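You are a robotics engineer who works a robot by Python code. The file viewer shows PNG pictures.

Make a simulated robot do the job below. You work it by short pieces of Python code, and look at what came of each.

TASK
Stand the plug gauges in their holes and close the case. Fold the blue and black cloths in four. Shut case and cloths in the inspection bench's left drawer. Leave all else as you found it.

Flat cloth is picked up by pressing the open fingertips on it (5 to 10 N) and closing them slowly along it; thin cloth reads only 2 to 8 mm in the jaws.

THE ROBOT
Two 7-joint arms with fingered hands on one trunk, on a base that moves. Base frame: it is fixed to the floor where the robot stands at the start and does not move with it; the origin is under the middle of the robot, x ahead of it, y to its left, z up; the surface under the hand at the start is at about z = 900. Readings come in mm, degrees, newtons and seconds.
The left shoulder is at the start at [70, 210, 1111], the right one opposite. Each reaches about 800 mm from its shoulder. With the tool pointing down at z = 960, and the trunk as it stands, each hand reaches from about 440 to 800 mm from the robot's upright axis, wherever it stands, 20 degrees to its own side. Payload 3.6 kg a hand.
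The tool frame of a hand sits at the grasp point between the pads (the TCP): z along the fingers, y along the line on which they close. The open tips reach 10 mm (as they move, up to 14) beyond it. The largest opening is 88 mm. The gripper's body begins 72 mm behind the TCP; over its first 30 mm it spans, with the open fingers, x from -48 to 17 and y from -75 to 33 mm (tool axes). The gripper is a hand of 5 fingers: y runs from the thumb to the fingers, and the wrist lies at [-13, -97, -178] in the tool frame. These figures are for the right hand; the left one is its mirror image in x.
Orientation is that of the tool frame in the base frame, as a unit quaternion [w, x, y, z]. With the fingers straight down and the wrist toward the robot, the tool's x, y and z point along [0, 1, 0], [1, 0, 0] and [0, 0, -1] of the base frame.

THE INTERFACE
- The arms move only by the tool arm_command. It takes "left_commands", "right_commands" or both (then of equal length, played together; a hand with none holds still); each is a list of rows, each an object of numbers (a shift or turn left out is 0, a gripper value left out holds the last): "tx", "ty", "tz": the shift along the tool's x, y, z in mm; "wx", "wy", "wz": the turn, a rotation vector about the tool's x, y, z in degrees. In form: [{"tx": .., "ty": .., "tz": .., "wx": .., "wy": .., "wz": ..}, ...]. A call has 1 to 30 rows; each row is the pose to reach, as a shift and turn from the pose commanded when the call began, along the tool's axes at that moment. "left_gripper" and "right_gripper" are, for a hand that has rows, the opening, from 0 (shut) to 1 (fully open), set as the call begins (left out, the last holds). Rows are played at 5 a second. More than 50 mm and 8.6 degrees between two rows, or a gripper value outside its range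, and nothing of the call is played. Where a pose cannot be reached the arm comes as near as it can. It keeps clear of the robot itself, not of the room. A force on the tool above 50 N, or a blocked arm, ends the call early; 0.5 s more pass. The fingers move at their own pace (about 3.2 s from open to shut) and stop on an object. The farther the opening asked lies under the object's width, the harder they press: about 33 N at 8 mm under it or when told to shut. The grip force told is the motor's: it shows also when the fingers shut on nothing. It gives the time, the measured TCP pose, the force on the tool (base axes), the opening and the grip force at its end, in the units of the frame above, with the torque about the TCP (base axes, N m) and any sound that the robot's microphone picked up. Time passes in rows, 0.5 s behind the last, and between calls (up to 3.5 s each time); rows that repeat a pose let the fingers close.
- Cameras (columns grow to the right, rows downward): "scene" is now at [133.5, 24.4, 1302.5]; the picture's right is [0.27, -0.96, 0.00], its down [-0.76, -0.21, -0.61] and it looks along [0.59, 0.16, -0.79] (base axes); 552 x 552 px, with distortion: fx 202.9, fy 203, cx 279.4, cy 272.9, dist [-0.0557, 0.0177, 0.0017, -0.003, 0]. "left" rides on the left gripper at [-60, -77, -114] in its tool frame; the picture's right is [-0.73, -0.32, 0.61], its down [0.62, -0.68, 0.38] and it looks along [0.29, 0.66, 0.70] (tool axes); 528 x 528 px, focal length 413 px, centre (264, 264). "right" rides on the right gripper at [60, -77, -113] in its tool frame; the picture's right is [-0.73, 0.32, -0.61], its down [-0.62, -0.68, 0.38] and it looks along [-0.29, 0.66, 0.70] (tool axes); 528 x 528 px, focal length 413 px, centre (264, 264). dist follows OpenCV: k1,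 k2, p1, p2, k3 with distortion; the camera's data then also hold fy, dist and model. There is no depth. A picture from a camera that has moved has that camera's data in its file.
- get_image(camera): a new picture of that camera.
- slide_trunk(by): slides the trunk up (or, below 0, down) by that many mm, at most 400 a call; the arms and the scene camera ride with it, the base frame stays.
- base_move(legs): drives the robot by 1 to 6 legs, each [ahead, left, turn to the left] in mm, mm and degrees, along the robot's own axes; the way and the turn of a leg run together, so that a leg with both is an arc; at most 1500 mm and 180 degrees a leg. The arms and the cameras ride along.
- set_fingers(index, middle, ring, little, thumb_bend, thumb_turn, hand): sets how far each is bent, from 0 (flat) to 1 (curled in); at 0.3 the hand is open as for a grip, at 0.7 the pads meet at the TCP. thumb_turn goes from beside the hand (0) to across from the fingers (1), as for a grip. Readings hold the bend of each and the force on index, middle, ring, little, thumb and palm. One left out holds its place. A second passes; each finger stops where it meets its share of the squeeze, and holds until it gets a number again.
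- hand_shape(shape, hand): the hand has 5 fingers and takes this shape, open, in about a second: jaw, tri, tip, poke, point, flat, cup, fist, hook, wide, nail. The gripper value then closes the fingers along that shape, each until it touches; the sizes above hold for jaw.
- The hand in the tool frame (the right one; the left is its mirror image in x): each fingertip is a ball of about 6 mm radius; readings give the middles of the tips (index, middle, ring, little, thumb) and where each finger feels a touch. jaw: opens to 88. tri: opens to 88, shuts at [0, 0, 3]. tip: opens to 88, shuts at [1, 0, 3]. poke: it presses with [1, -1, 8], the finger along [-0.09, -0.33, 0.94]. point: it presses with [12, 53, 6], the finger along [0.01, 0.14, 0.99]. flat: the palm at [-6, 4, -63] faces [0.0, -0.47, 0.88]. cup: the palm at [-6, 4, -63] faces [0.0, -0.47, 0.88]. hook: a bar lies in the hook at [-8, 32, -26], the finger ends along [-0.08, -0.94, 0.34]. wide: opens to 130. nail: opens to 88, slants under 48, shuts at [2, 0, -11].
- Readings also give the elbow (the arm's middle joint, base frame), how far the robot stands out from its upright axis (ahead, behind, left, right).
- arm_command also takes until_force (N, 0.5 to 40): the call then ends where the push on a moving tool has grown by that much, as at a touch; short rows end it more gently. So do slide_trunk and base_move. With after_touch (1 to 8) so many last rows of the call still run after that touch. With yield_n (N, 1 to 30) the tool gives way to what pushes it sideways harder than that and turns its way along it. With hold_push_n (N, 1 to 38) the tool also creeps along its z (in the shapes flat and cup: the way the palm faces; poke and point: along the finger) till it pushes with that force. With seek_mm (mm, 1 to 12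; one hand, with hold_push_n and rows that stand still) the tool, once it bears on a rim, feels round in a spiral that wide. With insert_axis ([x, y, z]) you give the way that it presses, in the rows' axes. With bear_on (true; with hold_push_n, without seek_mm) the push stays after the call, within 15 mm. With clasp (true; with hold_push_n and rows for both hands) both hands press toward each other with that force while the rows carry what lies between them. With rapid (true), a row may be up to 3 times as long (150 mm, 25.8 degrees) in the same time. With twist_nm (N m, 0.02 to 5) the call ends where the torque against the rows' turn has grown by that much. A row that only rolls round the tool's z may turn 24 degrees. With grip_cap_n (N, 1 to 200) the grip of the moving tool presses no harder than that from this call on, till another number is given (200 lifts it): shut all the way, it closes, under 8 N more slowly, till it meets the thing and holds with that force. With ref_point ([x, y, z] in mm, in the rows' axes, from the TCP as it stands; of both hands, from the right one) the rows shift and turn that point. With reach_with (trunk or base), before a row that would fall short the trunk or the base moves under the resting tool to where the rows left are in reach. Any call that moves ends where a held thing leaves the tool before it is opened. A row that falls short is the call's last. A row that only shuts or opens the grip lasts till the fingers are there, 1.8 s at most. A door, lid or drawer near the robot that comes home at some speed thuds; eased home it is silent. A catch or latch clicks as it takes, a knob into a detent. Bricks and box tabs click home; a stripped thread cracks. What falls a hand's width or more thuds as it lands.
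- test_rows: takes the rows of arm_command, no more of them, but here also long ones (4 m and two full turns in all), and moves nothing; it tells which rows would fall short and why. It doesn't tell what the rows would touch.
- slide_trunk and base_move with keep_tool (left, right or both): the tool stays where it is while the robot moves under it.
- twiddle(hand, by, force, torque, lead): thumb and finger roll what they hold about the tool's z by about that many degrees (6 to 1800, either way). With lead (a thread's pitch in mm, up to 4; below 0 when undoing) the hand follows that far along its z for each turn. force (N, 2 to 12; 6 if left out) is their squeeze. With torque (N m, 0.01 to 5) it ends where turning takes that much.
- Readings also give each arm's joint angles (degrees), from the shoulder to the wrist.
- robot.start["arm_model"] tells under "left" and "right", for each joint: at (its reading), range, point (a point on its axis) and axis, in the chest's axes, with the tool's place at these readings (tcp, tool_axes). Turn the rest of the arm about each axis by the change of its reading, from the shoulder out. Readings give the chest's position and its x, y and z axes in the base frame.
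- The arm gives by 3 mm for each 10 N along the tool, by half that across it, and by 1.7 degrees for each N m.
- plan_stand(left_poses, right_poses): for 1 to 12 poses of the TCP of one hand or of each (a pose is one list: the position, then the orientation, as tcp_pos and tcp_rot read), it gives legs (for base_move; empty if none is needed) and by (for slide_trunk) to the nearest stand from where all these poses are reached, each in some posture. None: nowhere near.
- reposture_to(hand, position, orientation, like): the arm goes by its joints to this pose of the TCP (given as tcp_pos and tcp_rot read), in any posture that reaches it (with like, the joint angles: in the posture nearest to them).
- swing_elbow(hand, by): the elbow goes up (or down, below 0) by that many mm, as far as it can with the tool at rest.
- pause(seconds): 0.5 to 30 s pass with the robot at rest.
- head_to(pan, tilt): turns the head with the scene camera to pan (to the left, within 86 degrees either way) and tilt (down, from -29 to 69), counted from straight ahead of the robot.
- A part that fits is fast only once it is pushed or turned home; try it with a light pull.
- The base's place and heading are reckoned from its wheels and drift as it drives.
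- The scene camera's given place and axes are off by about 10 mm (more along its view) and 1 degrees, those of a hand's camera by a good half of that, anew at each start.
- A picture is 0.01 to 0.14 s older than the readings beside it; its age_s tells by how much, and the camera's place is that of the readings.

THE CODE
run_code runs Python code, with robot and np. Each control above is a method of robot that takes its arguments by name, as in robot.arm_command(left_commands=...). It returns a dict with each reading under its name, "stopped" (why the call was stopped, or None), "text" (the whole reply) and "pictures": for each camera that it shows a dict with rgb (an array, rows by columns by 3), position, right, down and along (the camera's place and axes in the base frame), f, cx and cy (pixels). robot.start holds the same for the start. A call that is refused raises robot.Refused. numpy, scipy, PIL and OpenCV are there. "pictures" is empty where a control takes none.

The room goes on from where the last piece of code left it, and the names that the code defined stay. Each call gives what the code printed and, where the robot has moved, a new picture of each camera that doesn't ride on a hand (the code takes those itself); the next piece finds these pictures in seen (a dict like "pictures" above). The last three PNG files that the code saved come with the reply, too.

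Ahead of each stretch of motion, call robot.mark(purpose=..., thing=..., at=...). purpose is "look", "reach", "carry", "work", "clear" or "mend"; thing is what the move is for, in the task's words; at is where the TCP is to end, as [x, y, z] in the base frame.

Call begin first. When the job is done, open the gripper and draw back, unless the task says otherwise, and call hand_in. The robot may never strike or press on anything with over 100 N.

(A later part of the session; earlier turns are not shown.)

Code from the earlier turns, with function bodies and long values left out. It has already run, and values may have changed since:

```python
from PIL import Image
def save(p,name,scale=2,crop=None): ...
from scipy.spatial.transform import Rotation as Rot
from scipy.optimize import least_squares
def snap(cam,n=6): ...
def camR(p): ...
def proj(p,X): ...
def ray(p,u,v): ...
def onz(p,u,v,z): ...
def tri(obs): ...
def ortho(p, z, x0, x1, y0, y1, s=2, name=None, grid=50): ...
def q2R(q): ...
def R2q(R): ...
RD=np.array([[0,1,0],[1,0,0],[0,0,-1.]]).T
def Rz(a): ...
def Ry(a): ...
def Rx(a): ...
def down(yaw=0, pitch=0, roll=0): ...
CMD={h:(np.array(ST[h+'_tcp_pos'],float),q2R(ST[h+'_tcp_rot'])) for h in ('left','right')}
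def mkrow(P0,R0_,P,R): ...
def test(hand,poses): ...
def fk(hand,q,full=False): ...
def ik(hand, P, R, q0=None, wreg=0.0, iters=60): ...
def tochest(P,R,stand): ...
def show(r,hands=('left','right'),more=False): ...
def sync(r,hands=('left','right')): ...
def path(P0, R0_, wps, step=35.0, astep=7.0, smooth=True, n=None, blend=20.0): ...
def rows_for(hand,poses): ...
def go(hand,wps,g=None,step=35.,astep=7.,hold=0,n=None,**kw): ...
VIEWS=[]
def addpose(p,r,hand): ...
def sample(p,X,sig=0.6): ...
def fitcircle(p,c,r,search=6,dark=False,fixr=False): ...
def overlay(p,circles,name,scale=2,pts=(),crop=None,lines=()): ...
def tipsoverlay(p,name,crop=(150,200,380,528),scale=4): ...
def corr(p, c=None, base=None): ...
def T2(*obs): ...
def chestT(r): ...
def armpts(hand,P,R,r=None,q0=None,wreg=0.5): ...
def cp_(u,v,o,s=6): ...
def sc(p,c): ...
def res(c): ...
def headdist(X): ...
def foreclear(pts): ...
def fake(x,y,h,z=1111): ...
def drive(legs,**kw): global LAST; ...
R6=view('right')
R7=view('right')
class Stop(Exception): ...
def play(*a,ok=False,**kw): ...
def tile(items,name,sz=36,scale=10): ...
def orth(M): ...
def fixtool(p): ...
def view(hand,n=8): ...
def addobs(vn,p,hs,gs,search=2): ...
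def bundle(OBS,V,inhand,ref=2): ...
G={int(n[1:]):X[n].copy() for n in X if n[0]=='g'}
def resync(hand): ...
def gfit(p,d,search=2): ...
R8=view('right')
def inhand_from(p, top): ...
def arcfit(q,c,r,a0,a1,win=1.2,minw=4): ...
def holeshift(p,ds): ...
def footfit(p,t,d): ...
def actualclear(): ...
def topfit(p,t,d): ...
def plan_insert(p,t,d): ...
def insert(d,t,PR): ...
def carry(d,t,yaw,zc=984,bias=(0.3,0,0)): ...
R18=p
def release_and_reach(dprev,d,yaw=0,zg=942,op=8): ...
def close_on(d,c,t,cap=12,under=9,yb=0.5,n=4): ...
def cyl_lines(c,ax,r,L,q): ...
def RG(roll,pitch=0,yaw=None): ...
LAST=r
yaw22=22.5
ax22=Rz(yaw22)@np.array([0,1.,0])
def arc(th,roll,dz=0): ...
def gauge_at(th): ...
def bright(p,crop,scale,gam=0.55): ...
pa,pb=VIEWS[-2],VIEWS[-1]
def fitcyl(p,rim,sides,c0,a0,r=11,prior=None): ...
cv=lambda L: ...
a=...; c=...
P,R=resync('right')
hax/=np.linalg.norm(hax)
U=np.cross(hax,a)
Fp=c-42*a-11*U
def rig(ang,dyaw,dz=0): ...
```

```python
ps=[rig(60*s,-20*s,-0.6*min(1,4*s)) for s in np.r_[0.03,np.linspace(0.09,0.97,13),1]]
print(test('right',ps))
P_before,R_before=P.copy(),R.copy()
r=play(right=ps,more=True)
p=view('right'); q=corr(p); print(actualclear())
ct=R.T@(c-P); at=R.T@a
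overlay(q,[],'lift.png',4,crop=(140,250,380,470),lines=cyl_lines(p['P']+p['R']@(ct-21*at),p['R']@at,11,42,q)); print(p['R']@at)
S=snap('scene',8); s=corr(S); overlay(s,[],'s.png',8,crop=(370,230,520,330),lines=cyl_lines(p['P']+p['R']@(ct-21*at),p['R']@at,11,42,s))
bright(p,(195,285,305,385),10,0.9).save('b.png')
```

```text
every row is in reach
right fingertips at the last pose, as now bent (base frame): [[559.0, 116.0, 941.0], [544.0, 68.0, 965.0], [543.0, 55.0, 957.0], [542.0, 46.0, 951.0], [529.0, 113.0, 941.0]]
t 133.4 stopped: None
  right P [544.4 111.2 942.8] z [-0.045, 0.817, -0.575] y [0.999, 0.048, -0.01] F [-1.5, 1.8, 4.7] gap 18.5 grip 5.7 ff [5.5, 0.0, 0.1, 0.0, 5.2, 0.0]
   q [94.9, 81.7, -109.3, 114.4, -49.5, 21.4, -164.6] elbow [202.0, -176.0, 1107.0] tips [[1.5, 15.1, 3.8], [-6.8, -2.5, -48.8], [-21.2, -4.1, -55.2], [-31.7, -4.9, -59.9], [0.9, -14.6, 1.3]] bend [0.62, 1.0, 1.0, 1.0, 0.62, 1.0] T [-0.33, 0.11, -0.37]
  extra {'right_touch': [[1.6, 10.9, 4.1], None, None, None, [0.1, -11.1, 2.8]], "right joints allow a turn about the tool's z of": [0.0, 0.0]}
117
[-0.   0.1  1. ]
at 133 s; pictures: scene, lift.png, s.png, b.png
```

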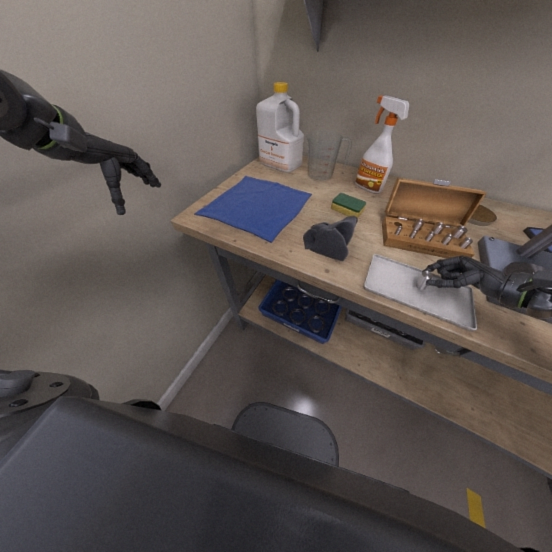

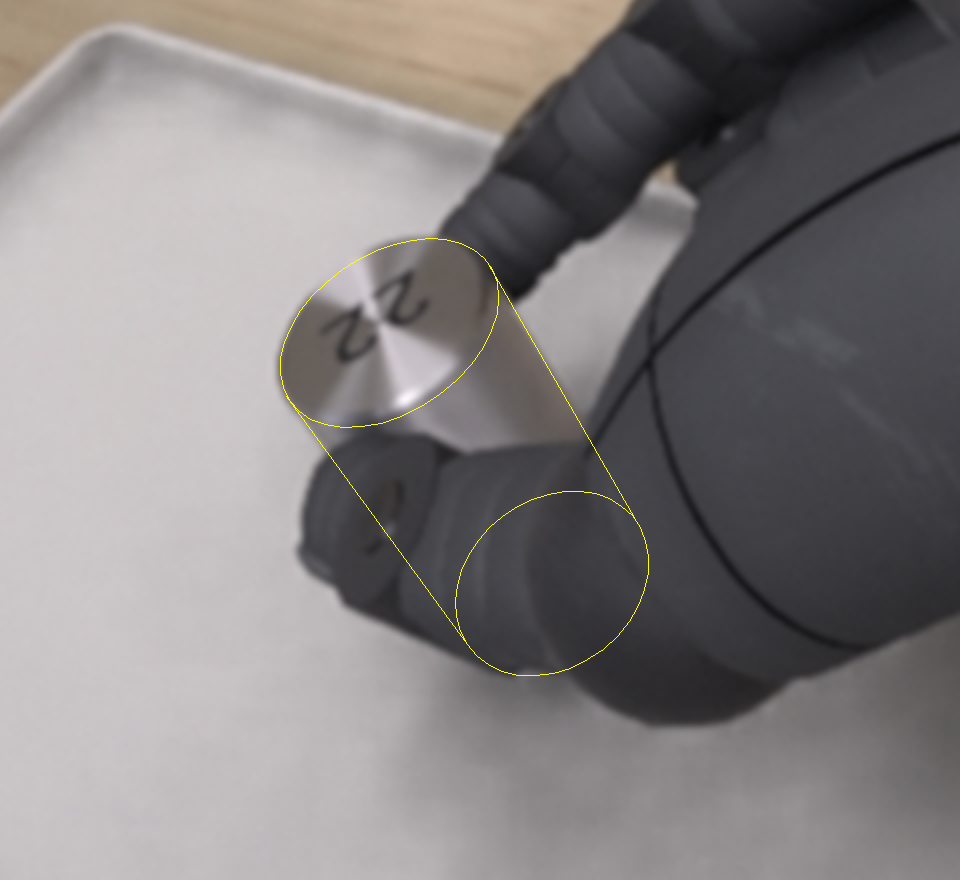

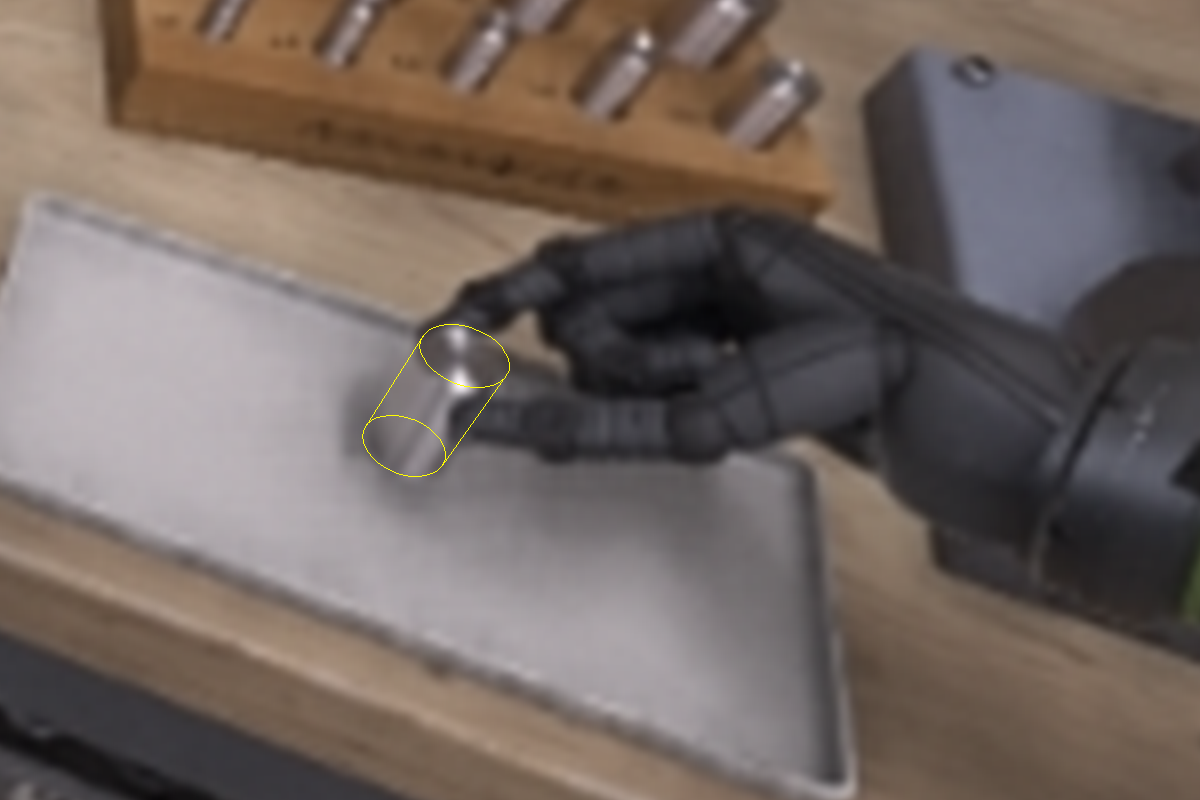

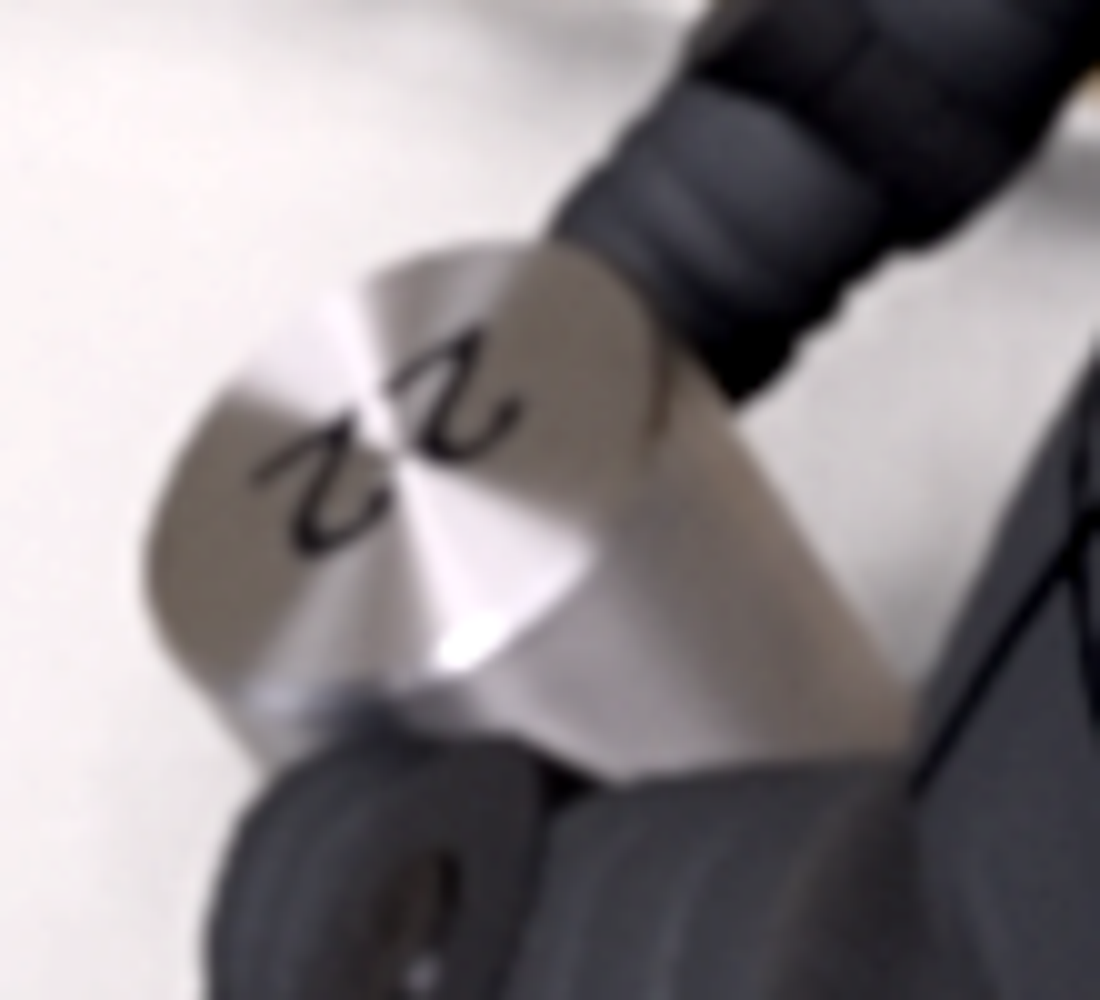

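```python
P,R=CMD['right']
r=play(right=[(P,R)]*2,rg=42/88,grip_cap_n=12)
p=view('right'); q=corr(p)
guess=Fp+Rz(yaw22-20)@np.array([0,-11,0]); G[22]=np.array([guess[0],guess[1],948.2]); c,rr=gfit(p,22,search=4)
overlay(q,[(c,11),(c-[0,0,42],11)],'pre.png',4,crop=(140,250,380,470))
```

```text
t 135.9 stopped: None
  right P [543.9 112.7 942.1] z [-0.047, 0.817, -0.575] y [0.999, 0.05, -0.011] F [-2.0, 2.0, 2.0] gap 41.6 grip 0.0 ff [0.0, 0.0, 0.1, 0.1, 0.0, 0.0]
  extra {'left_mean force': [-0.13, 0.32, 0.21], 'right_mean force': [-2.08, 1.9, 2.56], "right joints allow a turn about the tool's z of": [0.0, 0.0]}
g 22 seen [544.36, 109.31, 948.2] diff [1.23, -3.15, 0.0] 21.97 68 0.07
at 136 s; pictures: scene, pre.png
```

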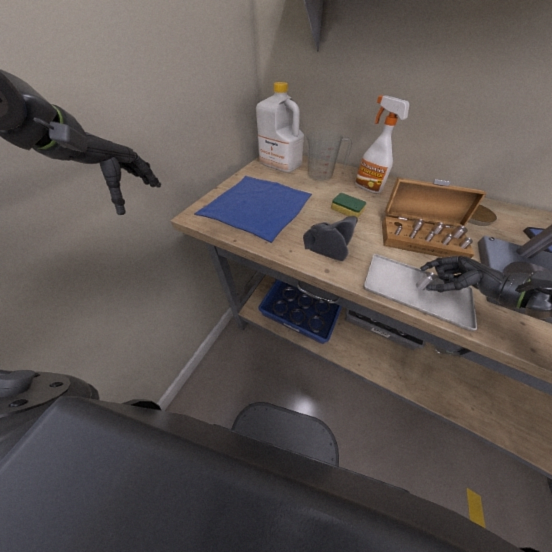

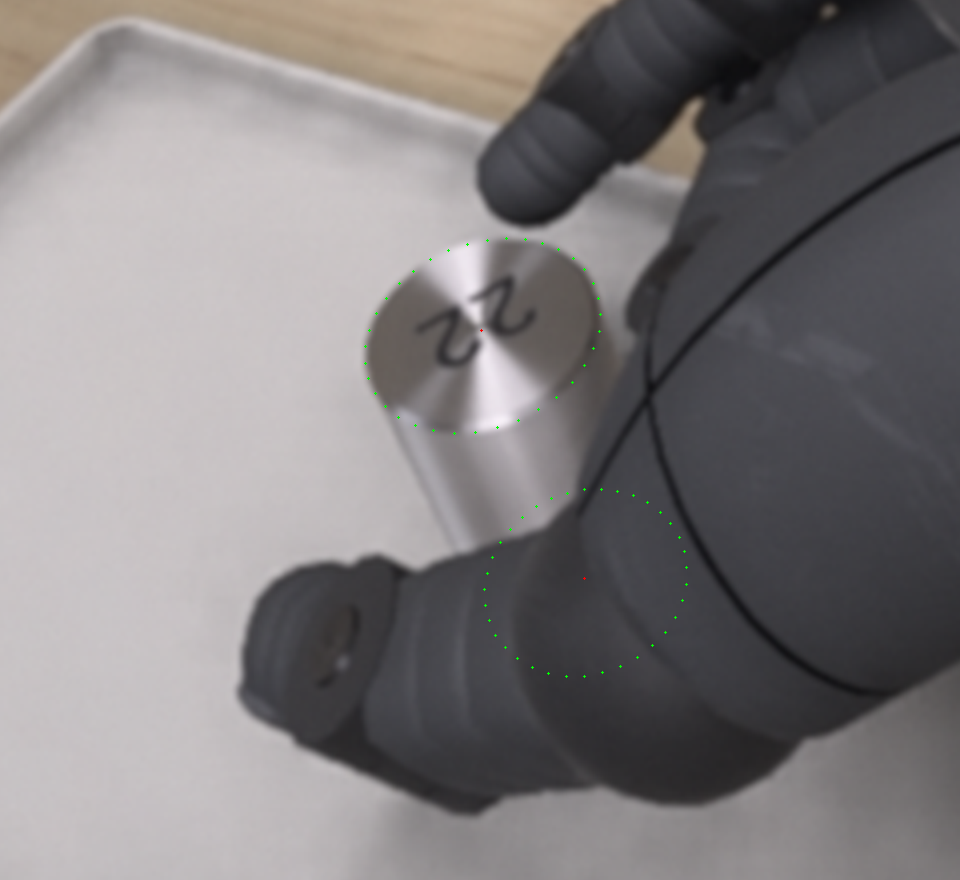

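```python
G[22]=c.copy(); P,R=resync('right')
robot.mark(purpose='reach',thing='plug gauge 22',at=[544,109,942])
r=go('right',[(P+[0,0,16],Rz(2)@Rx(44)@RD),(np.array([544.4,109.3,972]),down())],step=25,astep=7.5)
r=robot.hand_shape(shape='tri',hand='right'); LAST=r
p=view('right'); c,rr=gfit(p,22); G[22]=(G[22]+c)/2; resync('right')
r=go('right',[(np.array([G[22][0],G[22][1]-0.3,942]),down())],g=38/88,step=8,n=6)
p=view('right'); c,rr=gfit(p,22); c=(G[22]+c)/2; print(inhand_from(p,c))
p,t=close_on(22,c,inhand_from(p,c),cap=11,under=9,yb=0.3,n=5)
```

```text
t 138.4 stopped: None
  right P [544.4 109.2 972. ] z [0.001, 0.004, -1.0] y [1.0, -0.001, 0.001] F [0.5, -0.1, -0.4] gap 41.6 grip 0.0 ff [0.0, 0.0, 0.0, 0.0, 0.1, 0.1]
  extra {"right joints allow a turn about the tool's z of": [80.0, -40.0]}
g 22 seen [544.67, 110.05, 948.2] diff [0.31, 0.74, 0.0] 20.96 72 0.07
t 141.1 stopped: None
  right P [544.7 109.8 941.6] z [0.001, -0.004, -1.0] y [1.0, -0.001, 0.001] F [0.5, -0.9, 0.3] gap 35.9 grip 0.2 ff [0.0, 0.1, 0.1, 0.1, 0.1, 0.0]
  extra {"right joints allow a turn about the tool's z of": [90.0, -40.0]}
g 22 seen [544.85, 109.96, 948.2] diff [0.33, 0.28, 0.0] 21.59 70 0.2
[-0.2 -0.2 -6.4]
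  gap 16.1 forces [5.2, 4.9, 0.0, 0.0, 10.0, 0.0] tips [7.8, 12.9, 2.7] [-7.8, 13.1, 3.2] [0.1, -14.2, 1.9]
  in hand [1.18, 0.91, -6.41]
at 143 s; pictures: scene, grip.png
```

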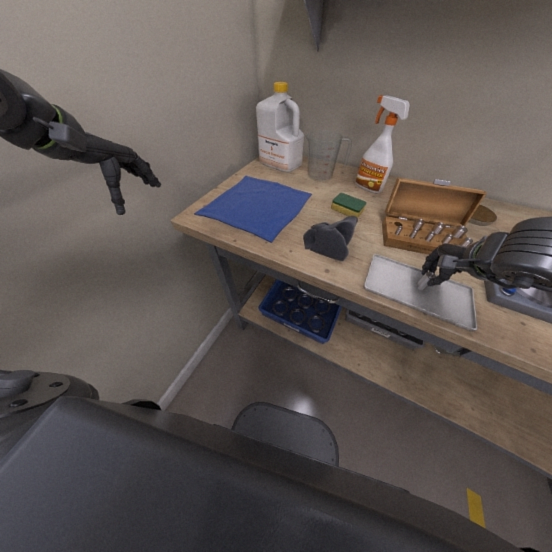

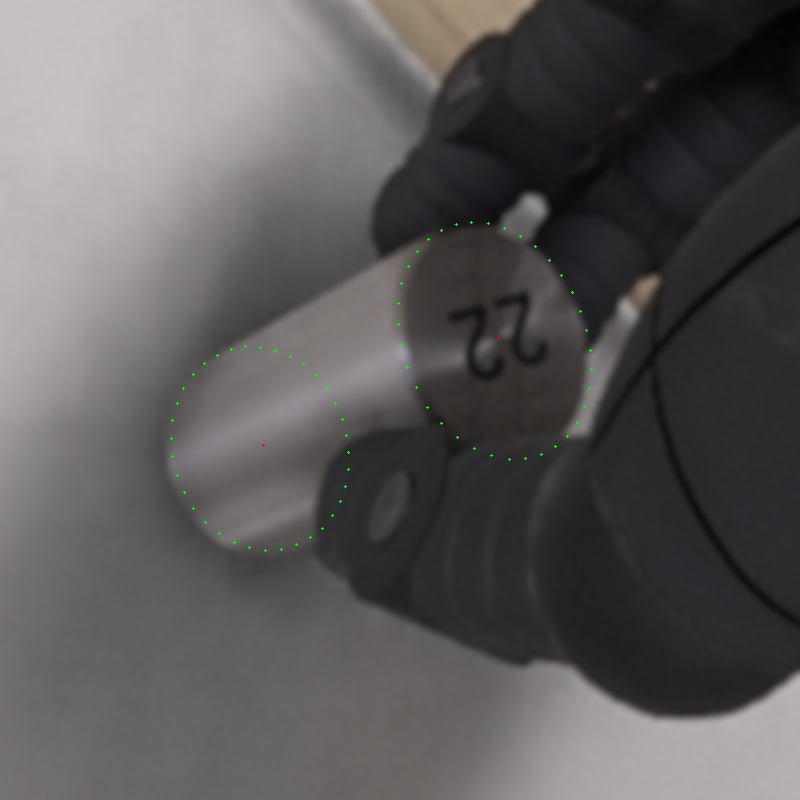

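```python
p,PR=carry(22,t,0,zc=998)
```

```text
t 146.5 stopped: None
  right P [739.6 152.4 970.6] z [-0.001, -0.004, -1.0] y [1.0, -0.0, -0.001] F [0.4, 0.0, -0.8] gap 16.0 grip 11.6 ff [5.2, 5.0, 0.1, 0.0, 9.9, 0.0]
  extra {'right_touch': [[6.0, 10.8, 2.6], [-5.0, 9.6, 2.5], None, None, [0.2, -10.6, 2.0]], "right joints allow a turn about the tool's z of": [70.0, -20.0]}
  forearm clearance 139
  foot [739.3, 154.27, 935.11] vs grasp [-1.16, 0.58, 0.0] 50 0.06
  top [740.21, 153.44, 977.11] vs grasp [-0.25, -0.25, 0.0]
  lean 1.7 shift [-0.71, 0.25, 0.02]
at 146 s; pictures: scene, hover.png
```

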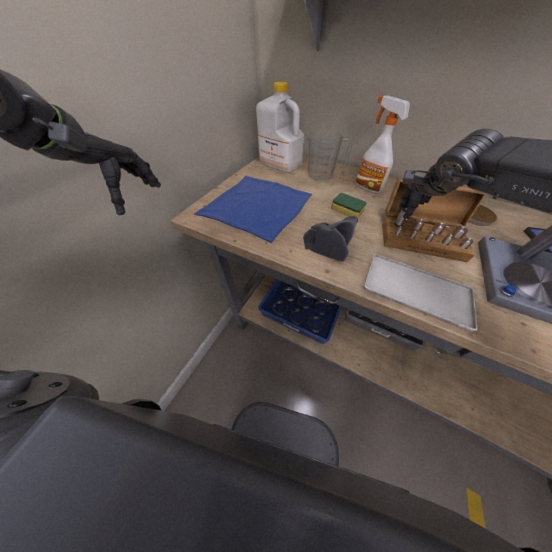

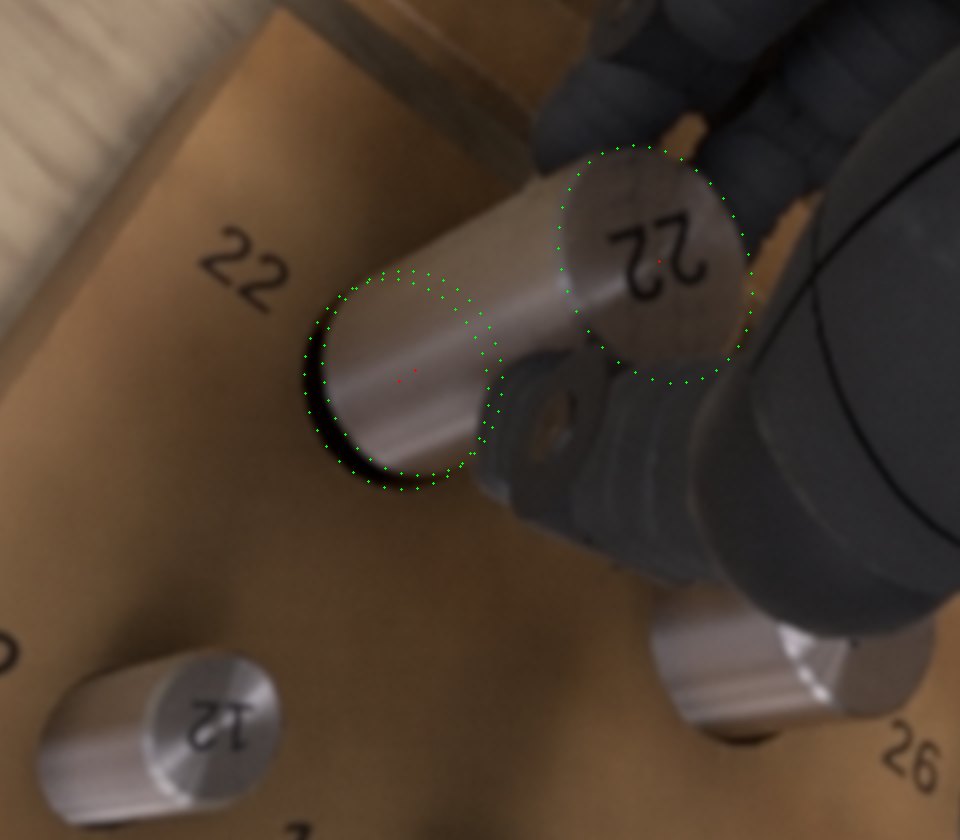

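```python
insert(22,t,PR)
P,R=CMD['right']
robot.mark(purpose='clear',thing='plug gauge 22',at=[739,154,975])
play(right=[(P,R)],rg=31/88,quiet=True)
robot.mark(purpose='reach',thing='case lid',at=[800,72,1015])
wps=[(P+[0,0,22],R),(np.array([730,140,1010]),down(0,4)),(np.array([745,100,1062]),down(0,12))]
print(test('right',wps))
r=go('right',wps,g=46/88,step=32,more=True)
p=view('right'); q=corr(p); RL=p
save(p,'a.png')
```

```text
t 149.1 stopped: stopped in row 9 (right hand): the force on the tool changed by as much as was asked; the commanded pose now lies on the row's line, as far along as the tool got
  right P [738.7 152.4 945.6] z [0.018, -0.016, -1.0] y [1.0, 0.0, 0.018] F [0.7, -0.2, 0.9] gap 15.7 grip 10.8 ff [6.3, 4.7, 0.0, 0.0, 10.1, 0.0]
  extra {'right_touch': [[6.2, 10.6, 3.2], [-4.9, 9.7, 3.3], None, None, [0.0, -9.4, 1.4]], "right joints allow a turn about the tool's z of": [70.0, -20.0], 'stopped in row 9 (right hand)': "the force on the tool changed by as much as was asked; the commanded pose now lies on the row's line, as far along as the tool got"}
  above seat by 1.1
every row is in reach
right fingertips at the last pose, as now bent (base frame): [[766.0, 107.0, 1062.0], [766.0, 93.0, 1062.0], [729.0, 80.0, 1106.0], [726.0, 70.0, 1112.0], [723.0, 100.0, 1054.0]]
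t 152.8 stopped: None
  right P [ 744.3  100.5 1061.3] z [0.21, -0.004, -0.978] y [0.978, 0.0, 0.21] F [-0.1, -0.3, -0.3] gap 44.6 grip 0.0 ff [0.1, 0.0, 0.1, 0.0, 0.0, 0.1]
   q [115.7, 41.7, -111.0, 81.3, -105.4, 52.0, -131.9] elbow [357.0, -61.0, 1208.0] tips [[7.5, 28.6, 3.4], [-6.6, 29.0, 4.1], [-20.8, -6.0, -46.2], [-30.0, -7.3, -52.0], [0.5, -29.7, 3.2]] bend [0.49, 0.49, 0.95, 0.96, 0.5, 1.0] T [0.05, -0.02, 0.04]
  extra {"right joints allow a turn about the tool's z of": [80.0, -20.0]}
at 153 s; pictures: scene, a.png
```

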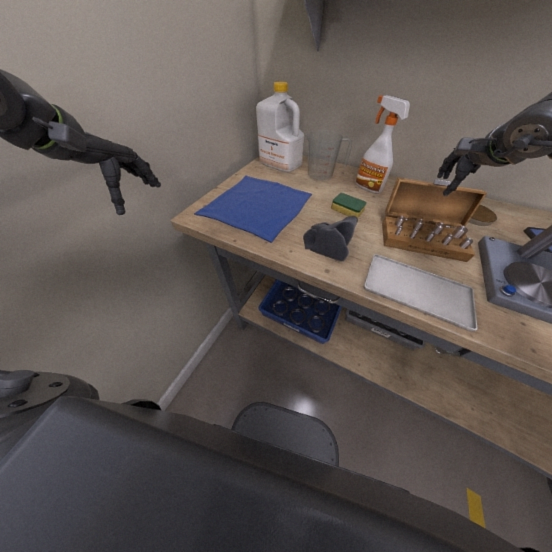

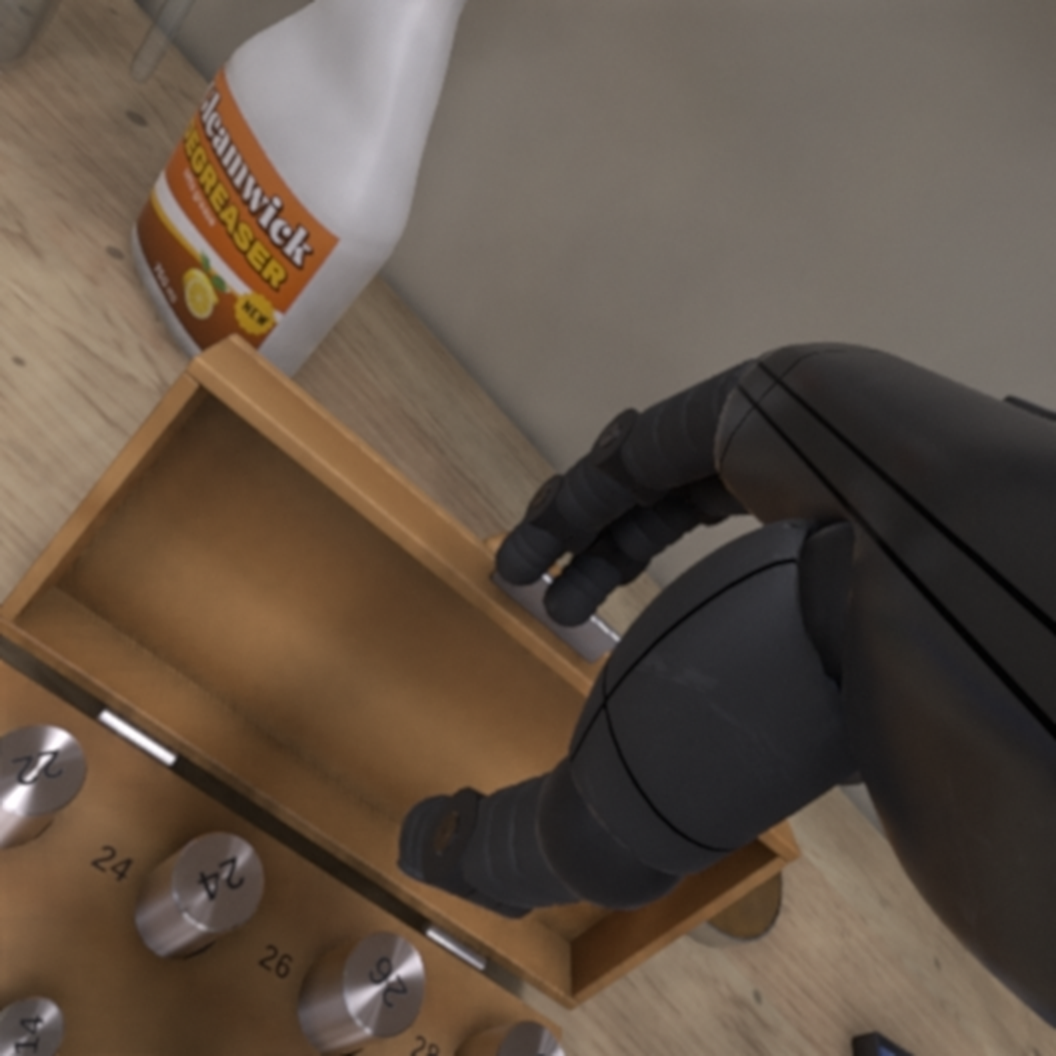

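```python
save(RL,'a.png',8,(210,230,340,360))
c7=corr(R7); c6=corr(R6); c8=corr(R8); q=corr(RL)
print('lid TL rim',T2((q,187,368),(c7,620,230),(c6,768,117)))
print('lid TL back',T2((q,237,333),(c7,647,184)))
print('hingeL',T2((q,138,738),(c6,661,388),(c8,653,331)))
print('lid TR rim',T2((q,790,862),(corr(R18),1034,66)))
S=snap('scene',10); save(S,'s.png',8,(370,150,500,270))
```

```text
lid TL rim (array([ 797.8,  187.4, 1026.2]), array([0.2, 0.3, 0.4]))
lid TL back (array([ 824.2,  186.6, 1023.5]), array([0.2, 0.2]))
hingeL (array([770. , 137.7, 932.4]), array([0.2, 0.3, 0.4]))
lid TR rim (array([ 795. ,  -31.2, 1027.3]), array([1., 1.]))
at 153 s; pictures: a.png, s.png
```

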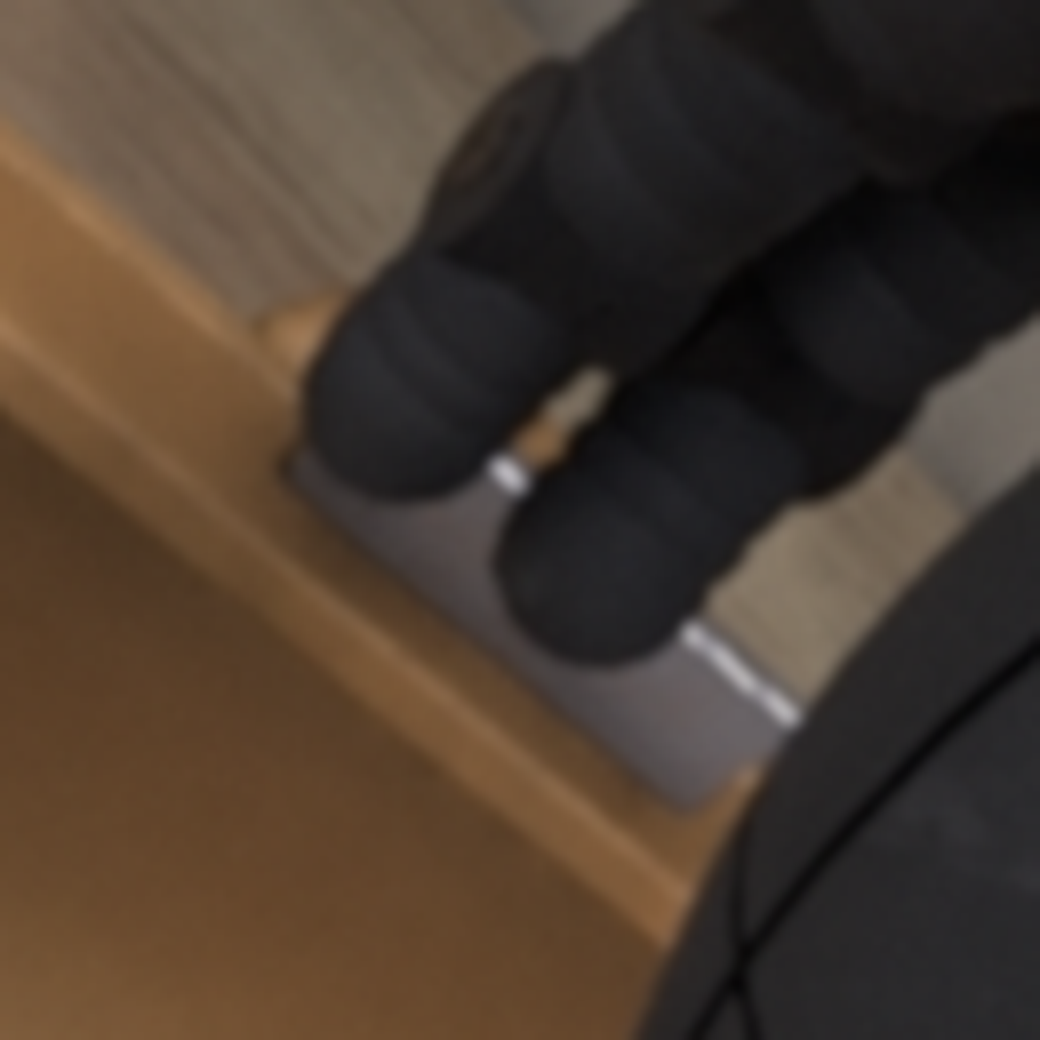

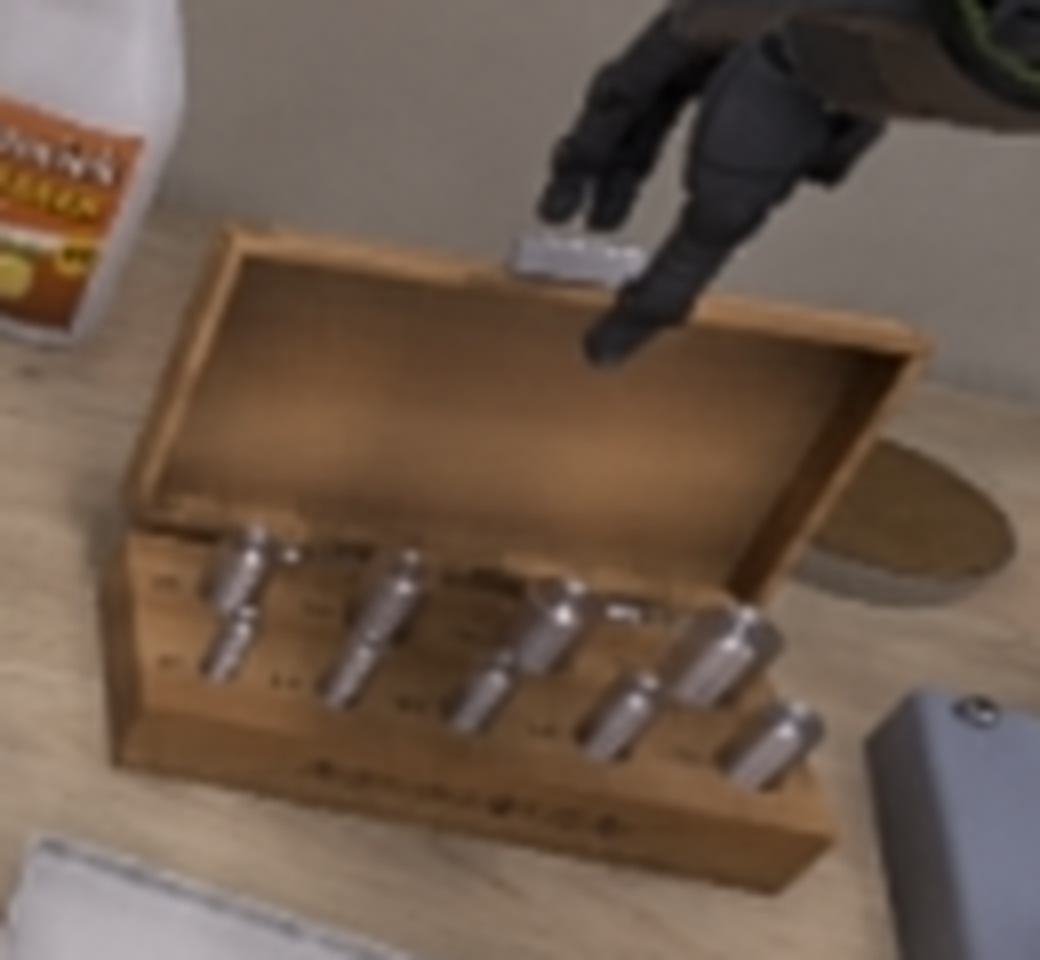

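```python
HG=np.array([769.3,77.5,932.2])
def lid(s,n,phi,y=77.5):
    a=np.radians(phi); return np.array([HG[0]-s*np.cos(a)+n*np.sin(a),y,HG[2]+s*np.sin(a)+n*np.cos(a)])
def tolid(X,phi):
    a=np.radians(phi); d=np.asarray(X)-HG; return np.array([-d[0]*np.cos(a)+d[2]*np.sin(a),d[0]*np.sin(a)+d[2]*np.cos(a),X[1]])
phi0=107
for X in ([797.8,187.4,1026.2],[824.2,186.6,1023.5],[795,-31,1027.3]): print(tolid(X,phi0))
for uv in ((210+255/8,230+325/8),(210+340/8,230+288/8),(210+565/8,230+435/8),(210+285/8,230+470/8),(210+690/8,230+815/8),(210+800/8,230+715/8)):
    d=ray(q,*uv); print(uv)
    for s_ in (112,101,85,70,60):
        a0=tolid(q['position'],phi0); a1=tolid(q['position']+d,phi0); k=(s_-a0[0])/(a1[0]-a0[0]); print('   ',a0+k*(a1-a0),end='')
    print()
```

```text
[ 98.2  -0.2 187.4]
[103.4  25.8 186.6]
[ 98.5  -3.2 -31. ]
(241.875, 270.625)
    [112.    1.2 107.1]    [101.   31.8  98.8]    [85.  76.3 86.6]    [ 70.  118.1  75.3]    [ 60.  146.   67.7]
(252.5, 266.0)
    [112.   18.1 100.1]    [101.   51.5  90.6]    [85.  99.9 76.8]    [ 70.  145.4  63.9]    [ 60.  175.7  55.3]
(280.625, 284.375)
    [112.   26.   77.8]    [101.   60.6  64.8]    [ 85.  110.9  45.9]    [ 70.  158.1  28.2]    [ 60.  189.5  16.4]
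(245.625, 288.75)
    [112.  -15.  103.9]    [101.  13.  95.]    [85.  53.8 82.1]    [70.  92.1 70. ]    [ 60.  117.6  62. ]
(296.25, 331.875)
    [112.  -16.5  69.8]    [101.   11.4  55.6]    [85.  51.8 34.8]    [70.  89.8 15.3]    [ 60.  115.1   2.3]
(310.0, 319.375)
    [112.   11.9  55.4]    [101.   44.3  38.8]    [85.  91.3 14.7]    [ 70.  135.4  -7.8]    [ 60.  164.8 -22.9]
at 153 s; pictures: none, as the robot has not moved
```

```python
print(onz(q,242,270.6,915),onz(q,280,284,915))
YL=74; fT=np.array([0,28.8,3.7]); tT=np.array([0,-29.7,3.2])
def byfing(s,n,phi,pitch):
    R=down(0,pitch); return lid(s,n,phi,YL)-R@fT,R
def bythumb(rad,psi,pitch):
    R=down(0,pitch); return lid(rad,0,psi,YL)-R@tT,R
ph1=[byfing(92,36,106,12),byfing(92,33,103,11),byfing(93,33,97,8),byfing(94,33,91,5),byfing(95,33,85,2),byfing(96,33,80,0)]
ph2=[bythumb(109+min(2,i*.5),psi,pt) for i,(psi,pt) in enumerate(zip(np.arange(61,2,-5.5),np.linspace(3,34,11)))]
qq=LAST['right_joint angles']
for P_,R_ in ph1+ph2:
    qq,e,mg,pts=armpts('right',P_,R_,q0=qq); F=P_+R_@fT-HG; Tb=P_+R_@tT-HG
    rf=np.hypot(F[0],F[2]); phf=np.degrees(np.arctan2(F[2],-F[0])-np.arcsin(32/rf)); rt=np.hypot(Tb[0],Tb[2]); pht=np.degrees(np.arctan2(Tb[2],-Tb[0])-np.arcsin(5/rt))
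    print(P_,'e',round(e),'m',round(mg),'clr',round(foreclear(pts)),'wrist',pts[5],'lid by fingers %.0f (s %.0f)  by thumb %.0f (r %.0f)'%(phf,np.sqrt(rf**2-32**2),pht,rt))
pre=(ph1[0][0]+[0,0,42],ph1[0][1])
print(test('right',[pre]+ph1+ph2))
```

```text
[969.3  53.9 915. ] [995.6   5.2 915. ]
[ 800.3   74.  1008.3] e 0 m 28 clr 99 wrist [ 668.5   61.4 1162.1] lid by fingers 108 (s 93)  by thumb 88 (r 67)
[ 793.2   74.  1012.6] e 0 m 27 clr 99 wrist [ 664.1   61.4 1168.6] lid by fingers 104 (s 92)  by thumb 82 (r 72)
[ 784.4   74.  1020.1] e 0 m 25 clr 100 wrist [ 663.6   61.4 1182.7] lid by fingers 98 (s 93)  by thumb 77 (r 82)
[ 774.9   74.  1026.8] e 0 m 23 clr 102 wrist [ 662.9   61.4 1195.5] lid by fingers 92 (s 94)  by thumb 72 (r 92)
[ 765.    74.  1032.4] e 0 m 21 clr 105 wrist [ 661.9   61.4 1206.7] lid by fingers 86 (s 95)  by thumb 68 (r 102)
[ 756.3   74.  1036.2] e 0 m 19 clr 108 wrist [ 659.4   61.4 1214. ] lid by fingers 81 (s 96)  by thumb 64 (r 109)
[ 745.9   74.  1032.3] e 0 m 22 clr 106 wrist [ 639.8   61.4 1204.8] lid by fingers 74 (s 93)  by thumb 58 (r 109)
[ 736.5   74.  1028.8] e 0 m 25 clr 106 wrist [ 621.2   61.4 1195.3] lid by fingers 68 (s 91)  by thumb 53 (r 110)
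[ 727.4   74.  1024.4] e 0 m 26 clr 108 wrist [ 603.3   61.4 1184.4] lid by fingers 62 (s 88)  by thumb 47 (r 110)
[ 718.8   74.  1019.1] e 0 m 28 clr 112 wrist [ 586.2   61.4 1172.2] lid by fingers 56 (s 86)  by thumb 42 (r 110)
[ 710.8   74.  1013. ] e 0 m 29 clr 117 wrist [ 570.2   61.4 1158.7] lid by fingers 50 (s 84)  by thumb 36 (r 111)
[ 703.9   74.  1005.9] e 0 m 30 clr 124 wrist [ 555.6   61.4 1143.8] lid by fingers 44 (s 81)  by thumb 31 (r 111)
[697.7  74.  998.2] e 0 m 28 clr 130 wrist [ 542.2   61.4 1127.9] lid by fingers 37 (s 79)  by thumb 25 (r 111)
[692.4  74.  990. ] e 0 m 21 clr 136 wrist [ 530.    61.4 1111.1] lid by fingers 31 (s 76)  by thumb 20 (r 111)
[687.9  74.  981.3] e 0 m 13 clr 142 wrist [ 519.3   61.4 1093.4] lid by fingers 24 (s 74)  by thumb 14 (r 111)
[684.4  74.  972.3] e 0 m 6 clr 146 wrist [ 509.9   61.4 1075.1] lid by fingers 17 (s 71)  by thumb 9 (r 111)
[681.7  74.  963.1] e 0 m 0 clr 153 wrist [ 501.9   61.4 1056.3] lid by fingers 10 (s 69)  by thumb 3 (r 111)
every row is in reach
right fingertips at the last pose, as now bent (base frame): [[708.0, 81.0, 975.0], [708.0, 67.0, 975.0], [650.0, 53.0, 997.0], [646.0, 44.0, 1002.0], [658.0, 74.0, 943.0]]
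at 153 s; pictures: scene
```

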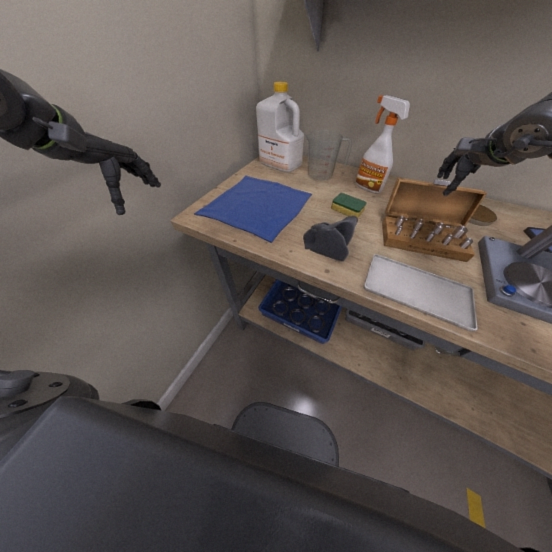

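```python
resync('right')
r=go('right',[(pre[0]+[0,0,4],pre[1])],step=30)
p=view('right'); q2=corr(p)
box=lambda phi:[[lid(s_,n_,phi,y_) for s_,n_ in ((2,0),(102,0),(102,27),(2,27),(2,0))] for y_ in (187,-32)]+[[lid(102,n_,phi,187),lid(102,n_,phi,-32)] for n_ in (0,27)]+[[lid(s_,13,phi,y_) for s_,y_ in ((102,97),(114,97),(114,57),(102,57))]]
overlay(q2,[],'a.png',2,lines=box(106))
```

```text
t 154.2 stopped: None
  right P [ 799.8   73.1 1054.9] z [0.21, -0.001, -0.978] y [0.978, 0.0, 0.21] F [0.6, -0.6, 0.5] gap 44.7 grip 0.1 ff [0.0, 0.0, 0.0, 0.1, 0.1, 0.0]
  extra {"right joints allow a turn about the tool's z of": [70.0, -10.0]}
at 154 s; pictures: scene, a.png
```

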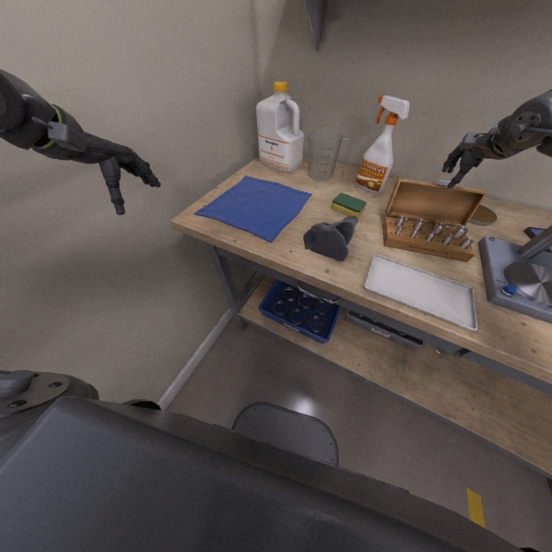

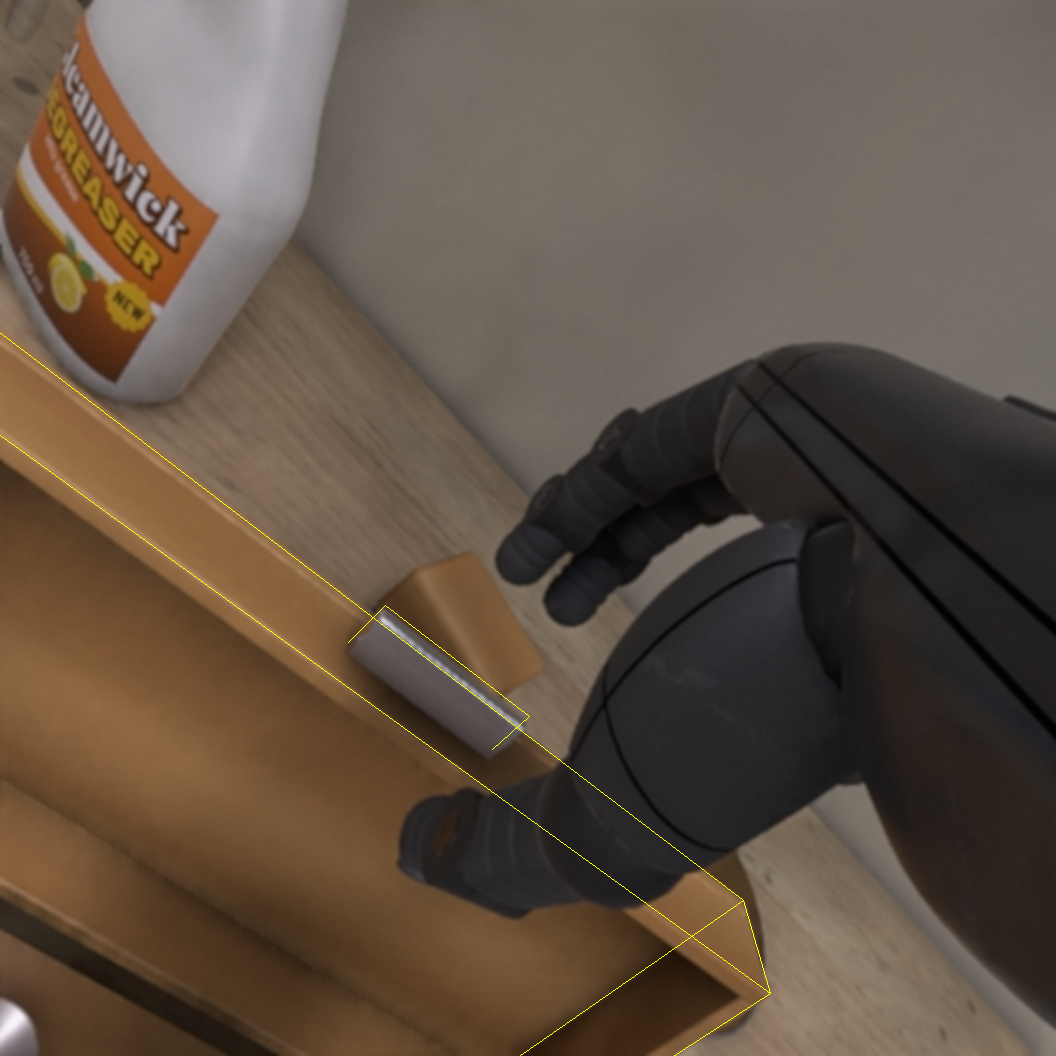

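```python
print(T2((q,483.8,541.2),(q2,414,569)), onz(q2,473/2,551/2,935),onz(q2,546/2,664/2,935))
```

```text
(array([949.9,  60.6, 929.7]), array([0.4, 0.4])) [978.3  41.6 935. ] [949.4 -10.5 935. ]
at 154 s; pictures: none, as the robot has not moved
```

```python
resync('right')
robot.mark(purpose='work',thing='case lid',at=[682,74,955])
ps=[(ph1[0][0]+[0,0,30],ph1[0][1]),(ph1[0][0]+[0,0,12],ph1[0][1])]+ph1+ph2[:1]
r=play(right=ps,until_force=8,more=True)
p=view('right'); q2=corr(p); overlay(q2,[],'a.png',2,lines=box(72))
S=snap('scene',8); overlay(corr(S),[],'s.png',7,crop=(370,140,520,280),lines=box(72))
```

```text
t 159.3 stopped: None
  right P [ 747.1   74.6 1031.7] z [0.052, -0.001, -0.999] y [0.999, -0.001, 0.052] F [1.0, -0.4, 0.4] gap 46.5 grip 0.1 ff [0.3, 0.2, 0.1, 0.0, 0.1, 0.0]
   q [112.2, 39.7, -110.6, 71.2, -93.9, 55.5, -144.8] elbow [368.0, -52.0, 1197.0] tips [[7.5, 28.6, 3.4], [-6.6, 29.0, 4.1], [-20.8, -6.0, -46.2], [-30.0, -7.3, -52.0], [0.5, -29.7, 3.2]] bend [0.49, 0.49, 0.95, 0.96, 0.49, 1.0] T [0.05, 0.1, 0.05]
  extra {"right joints allow a turn about the tool's z of": [70.0, -10.0]}
at 159 s; pictures: scene, a.png, s.png
```

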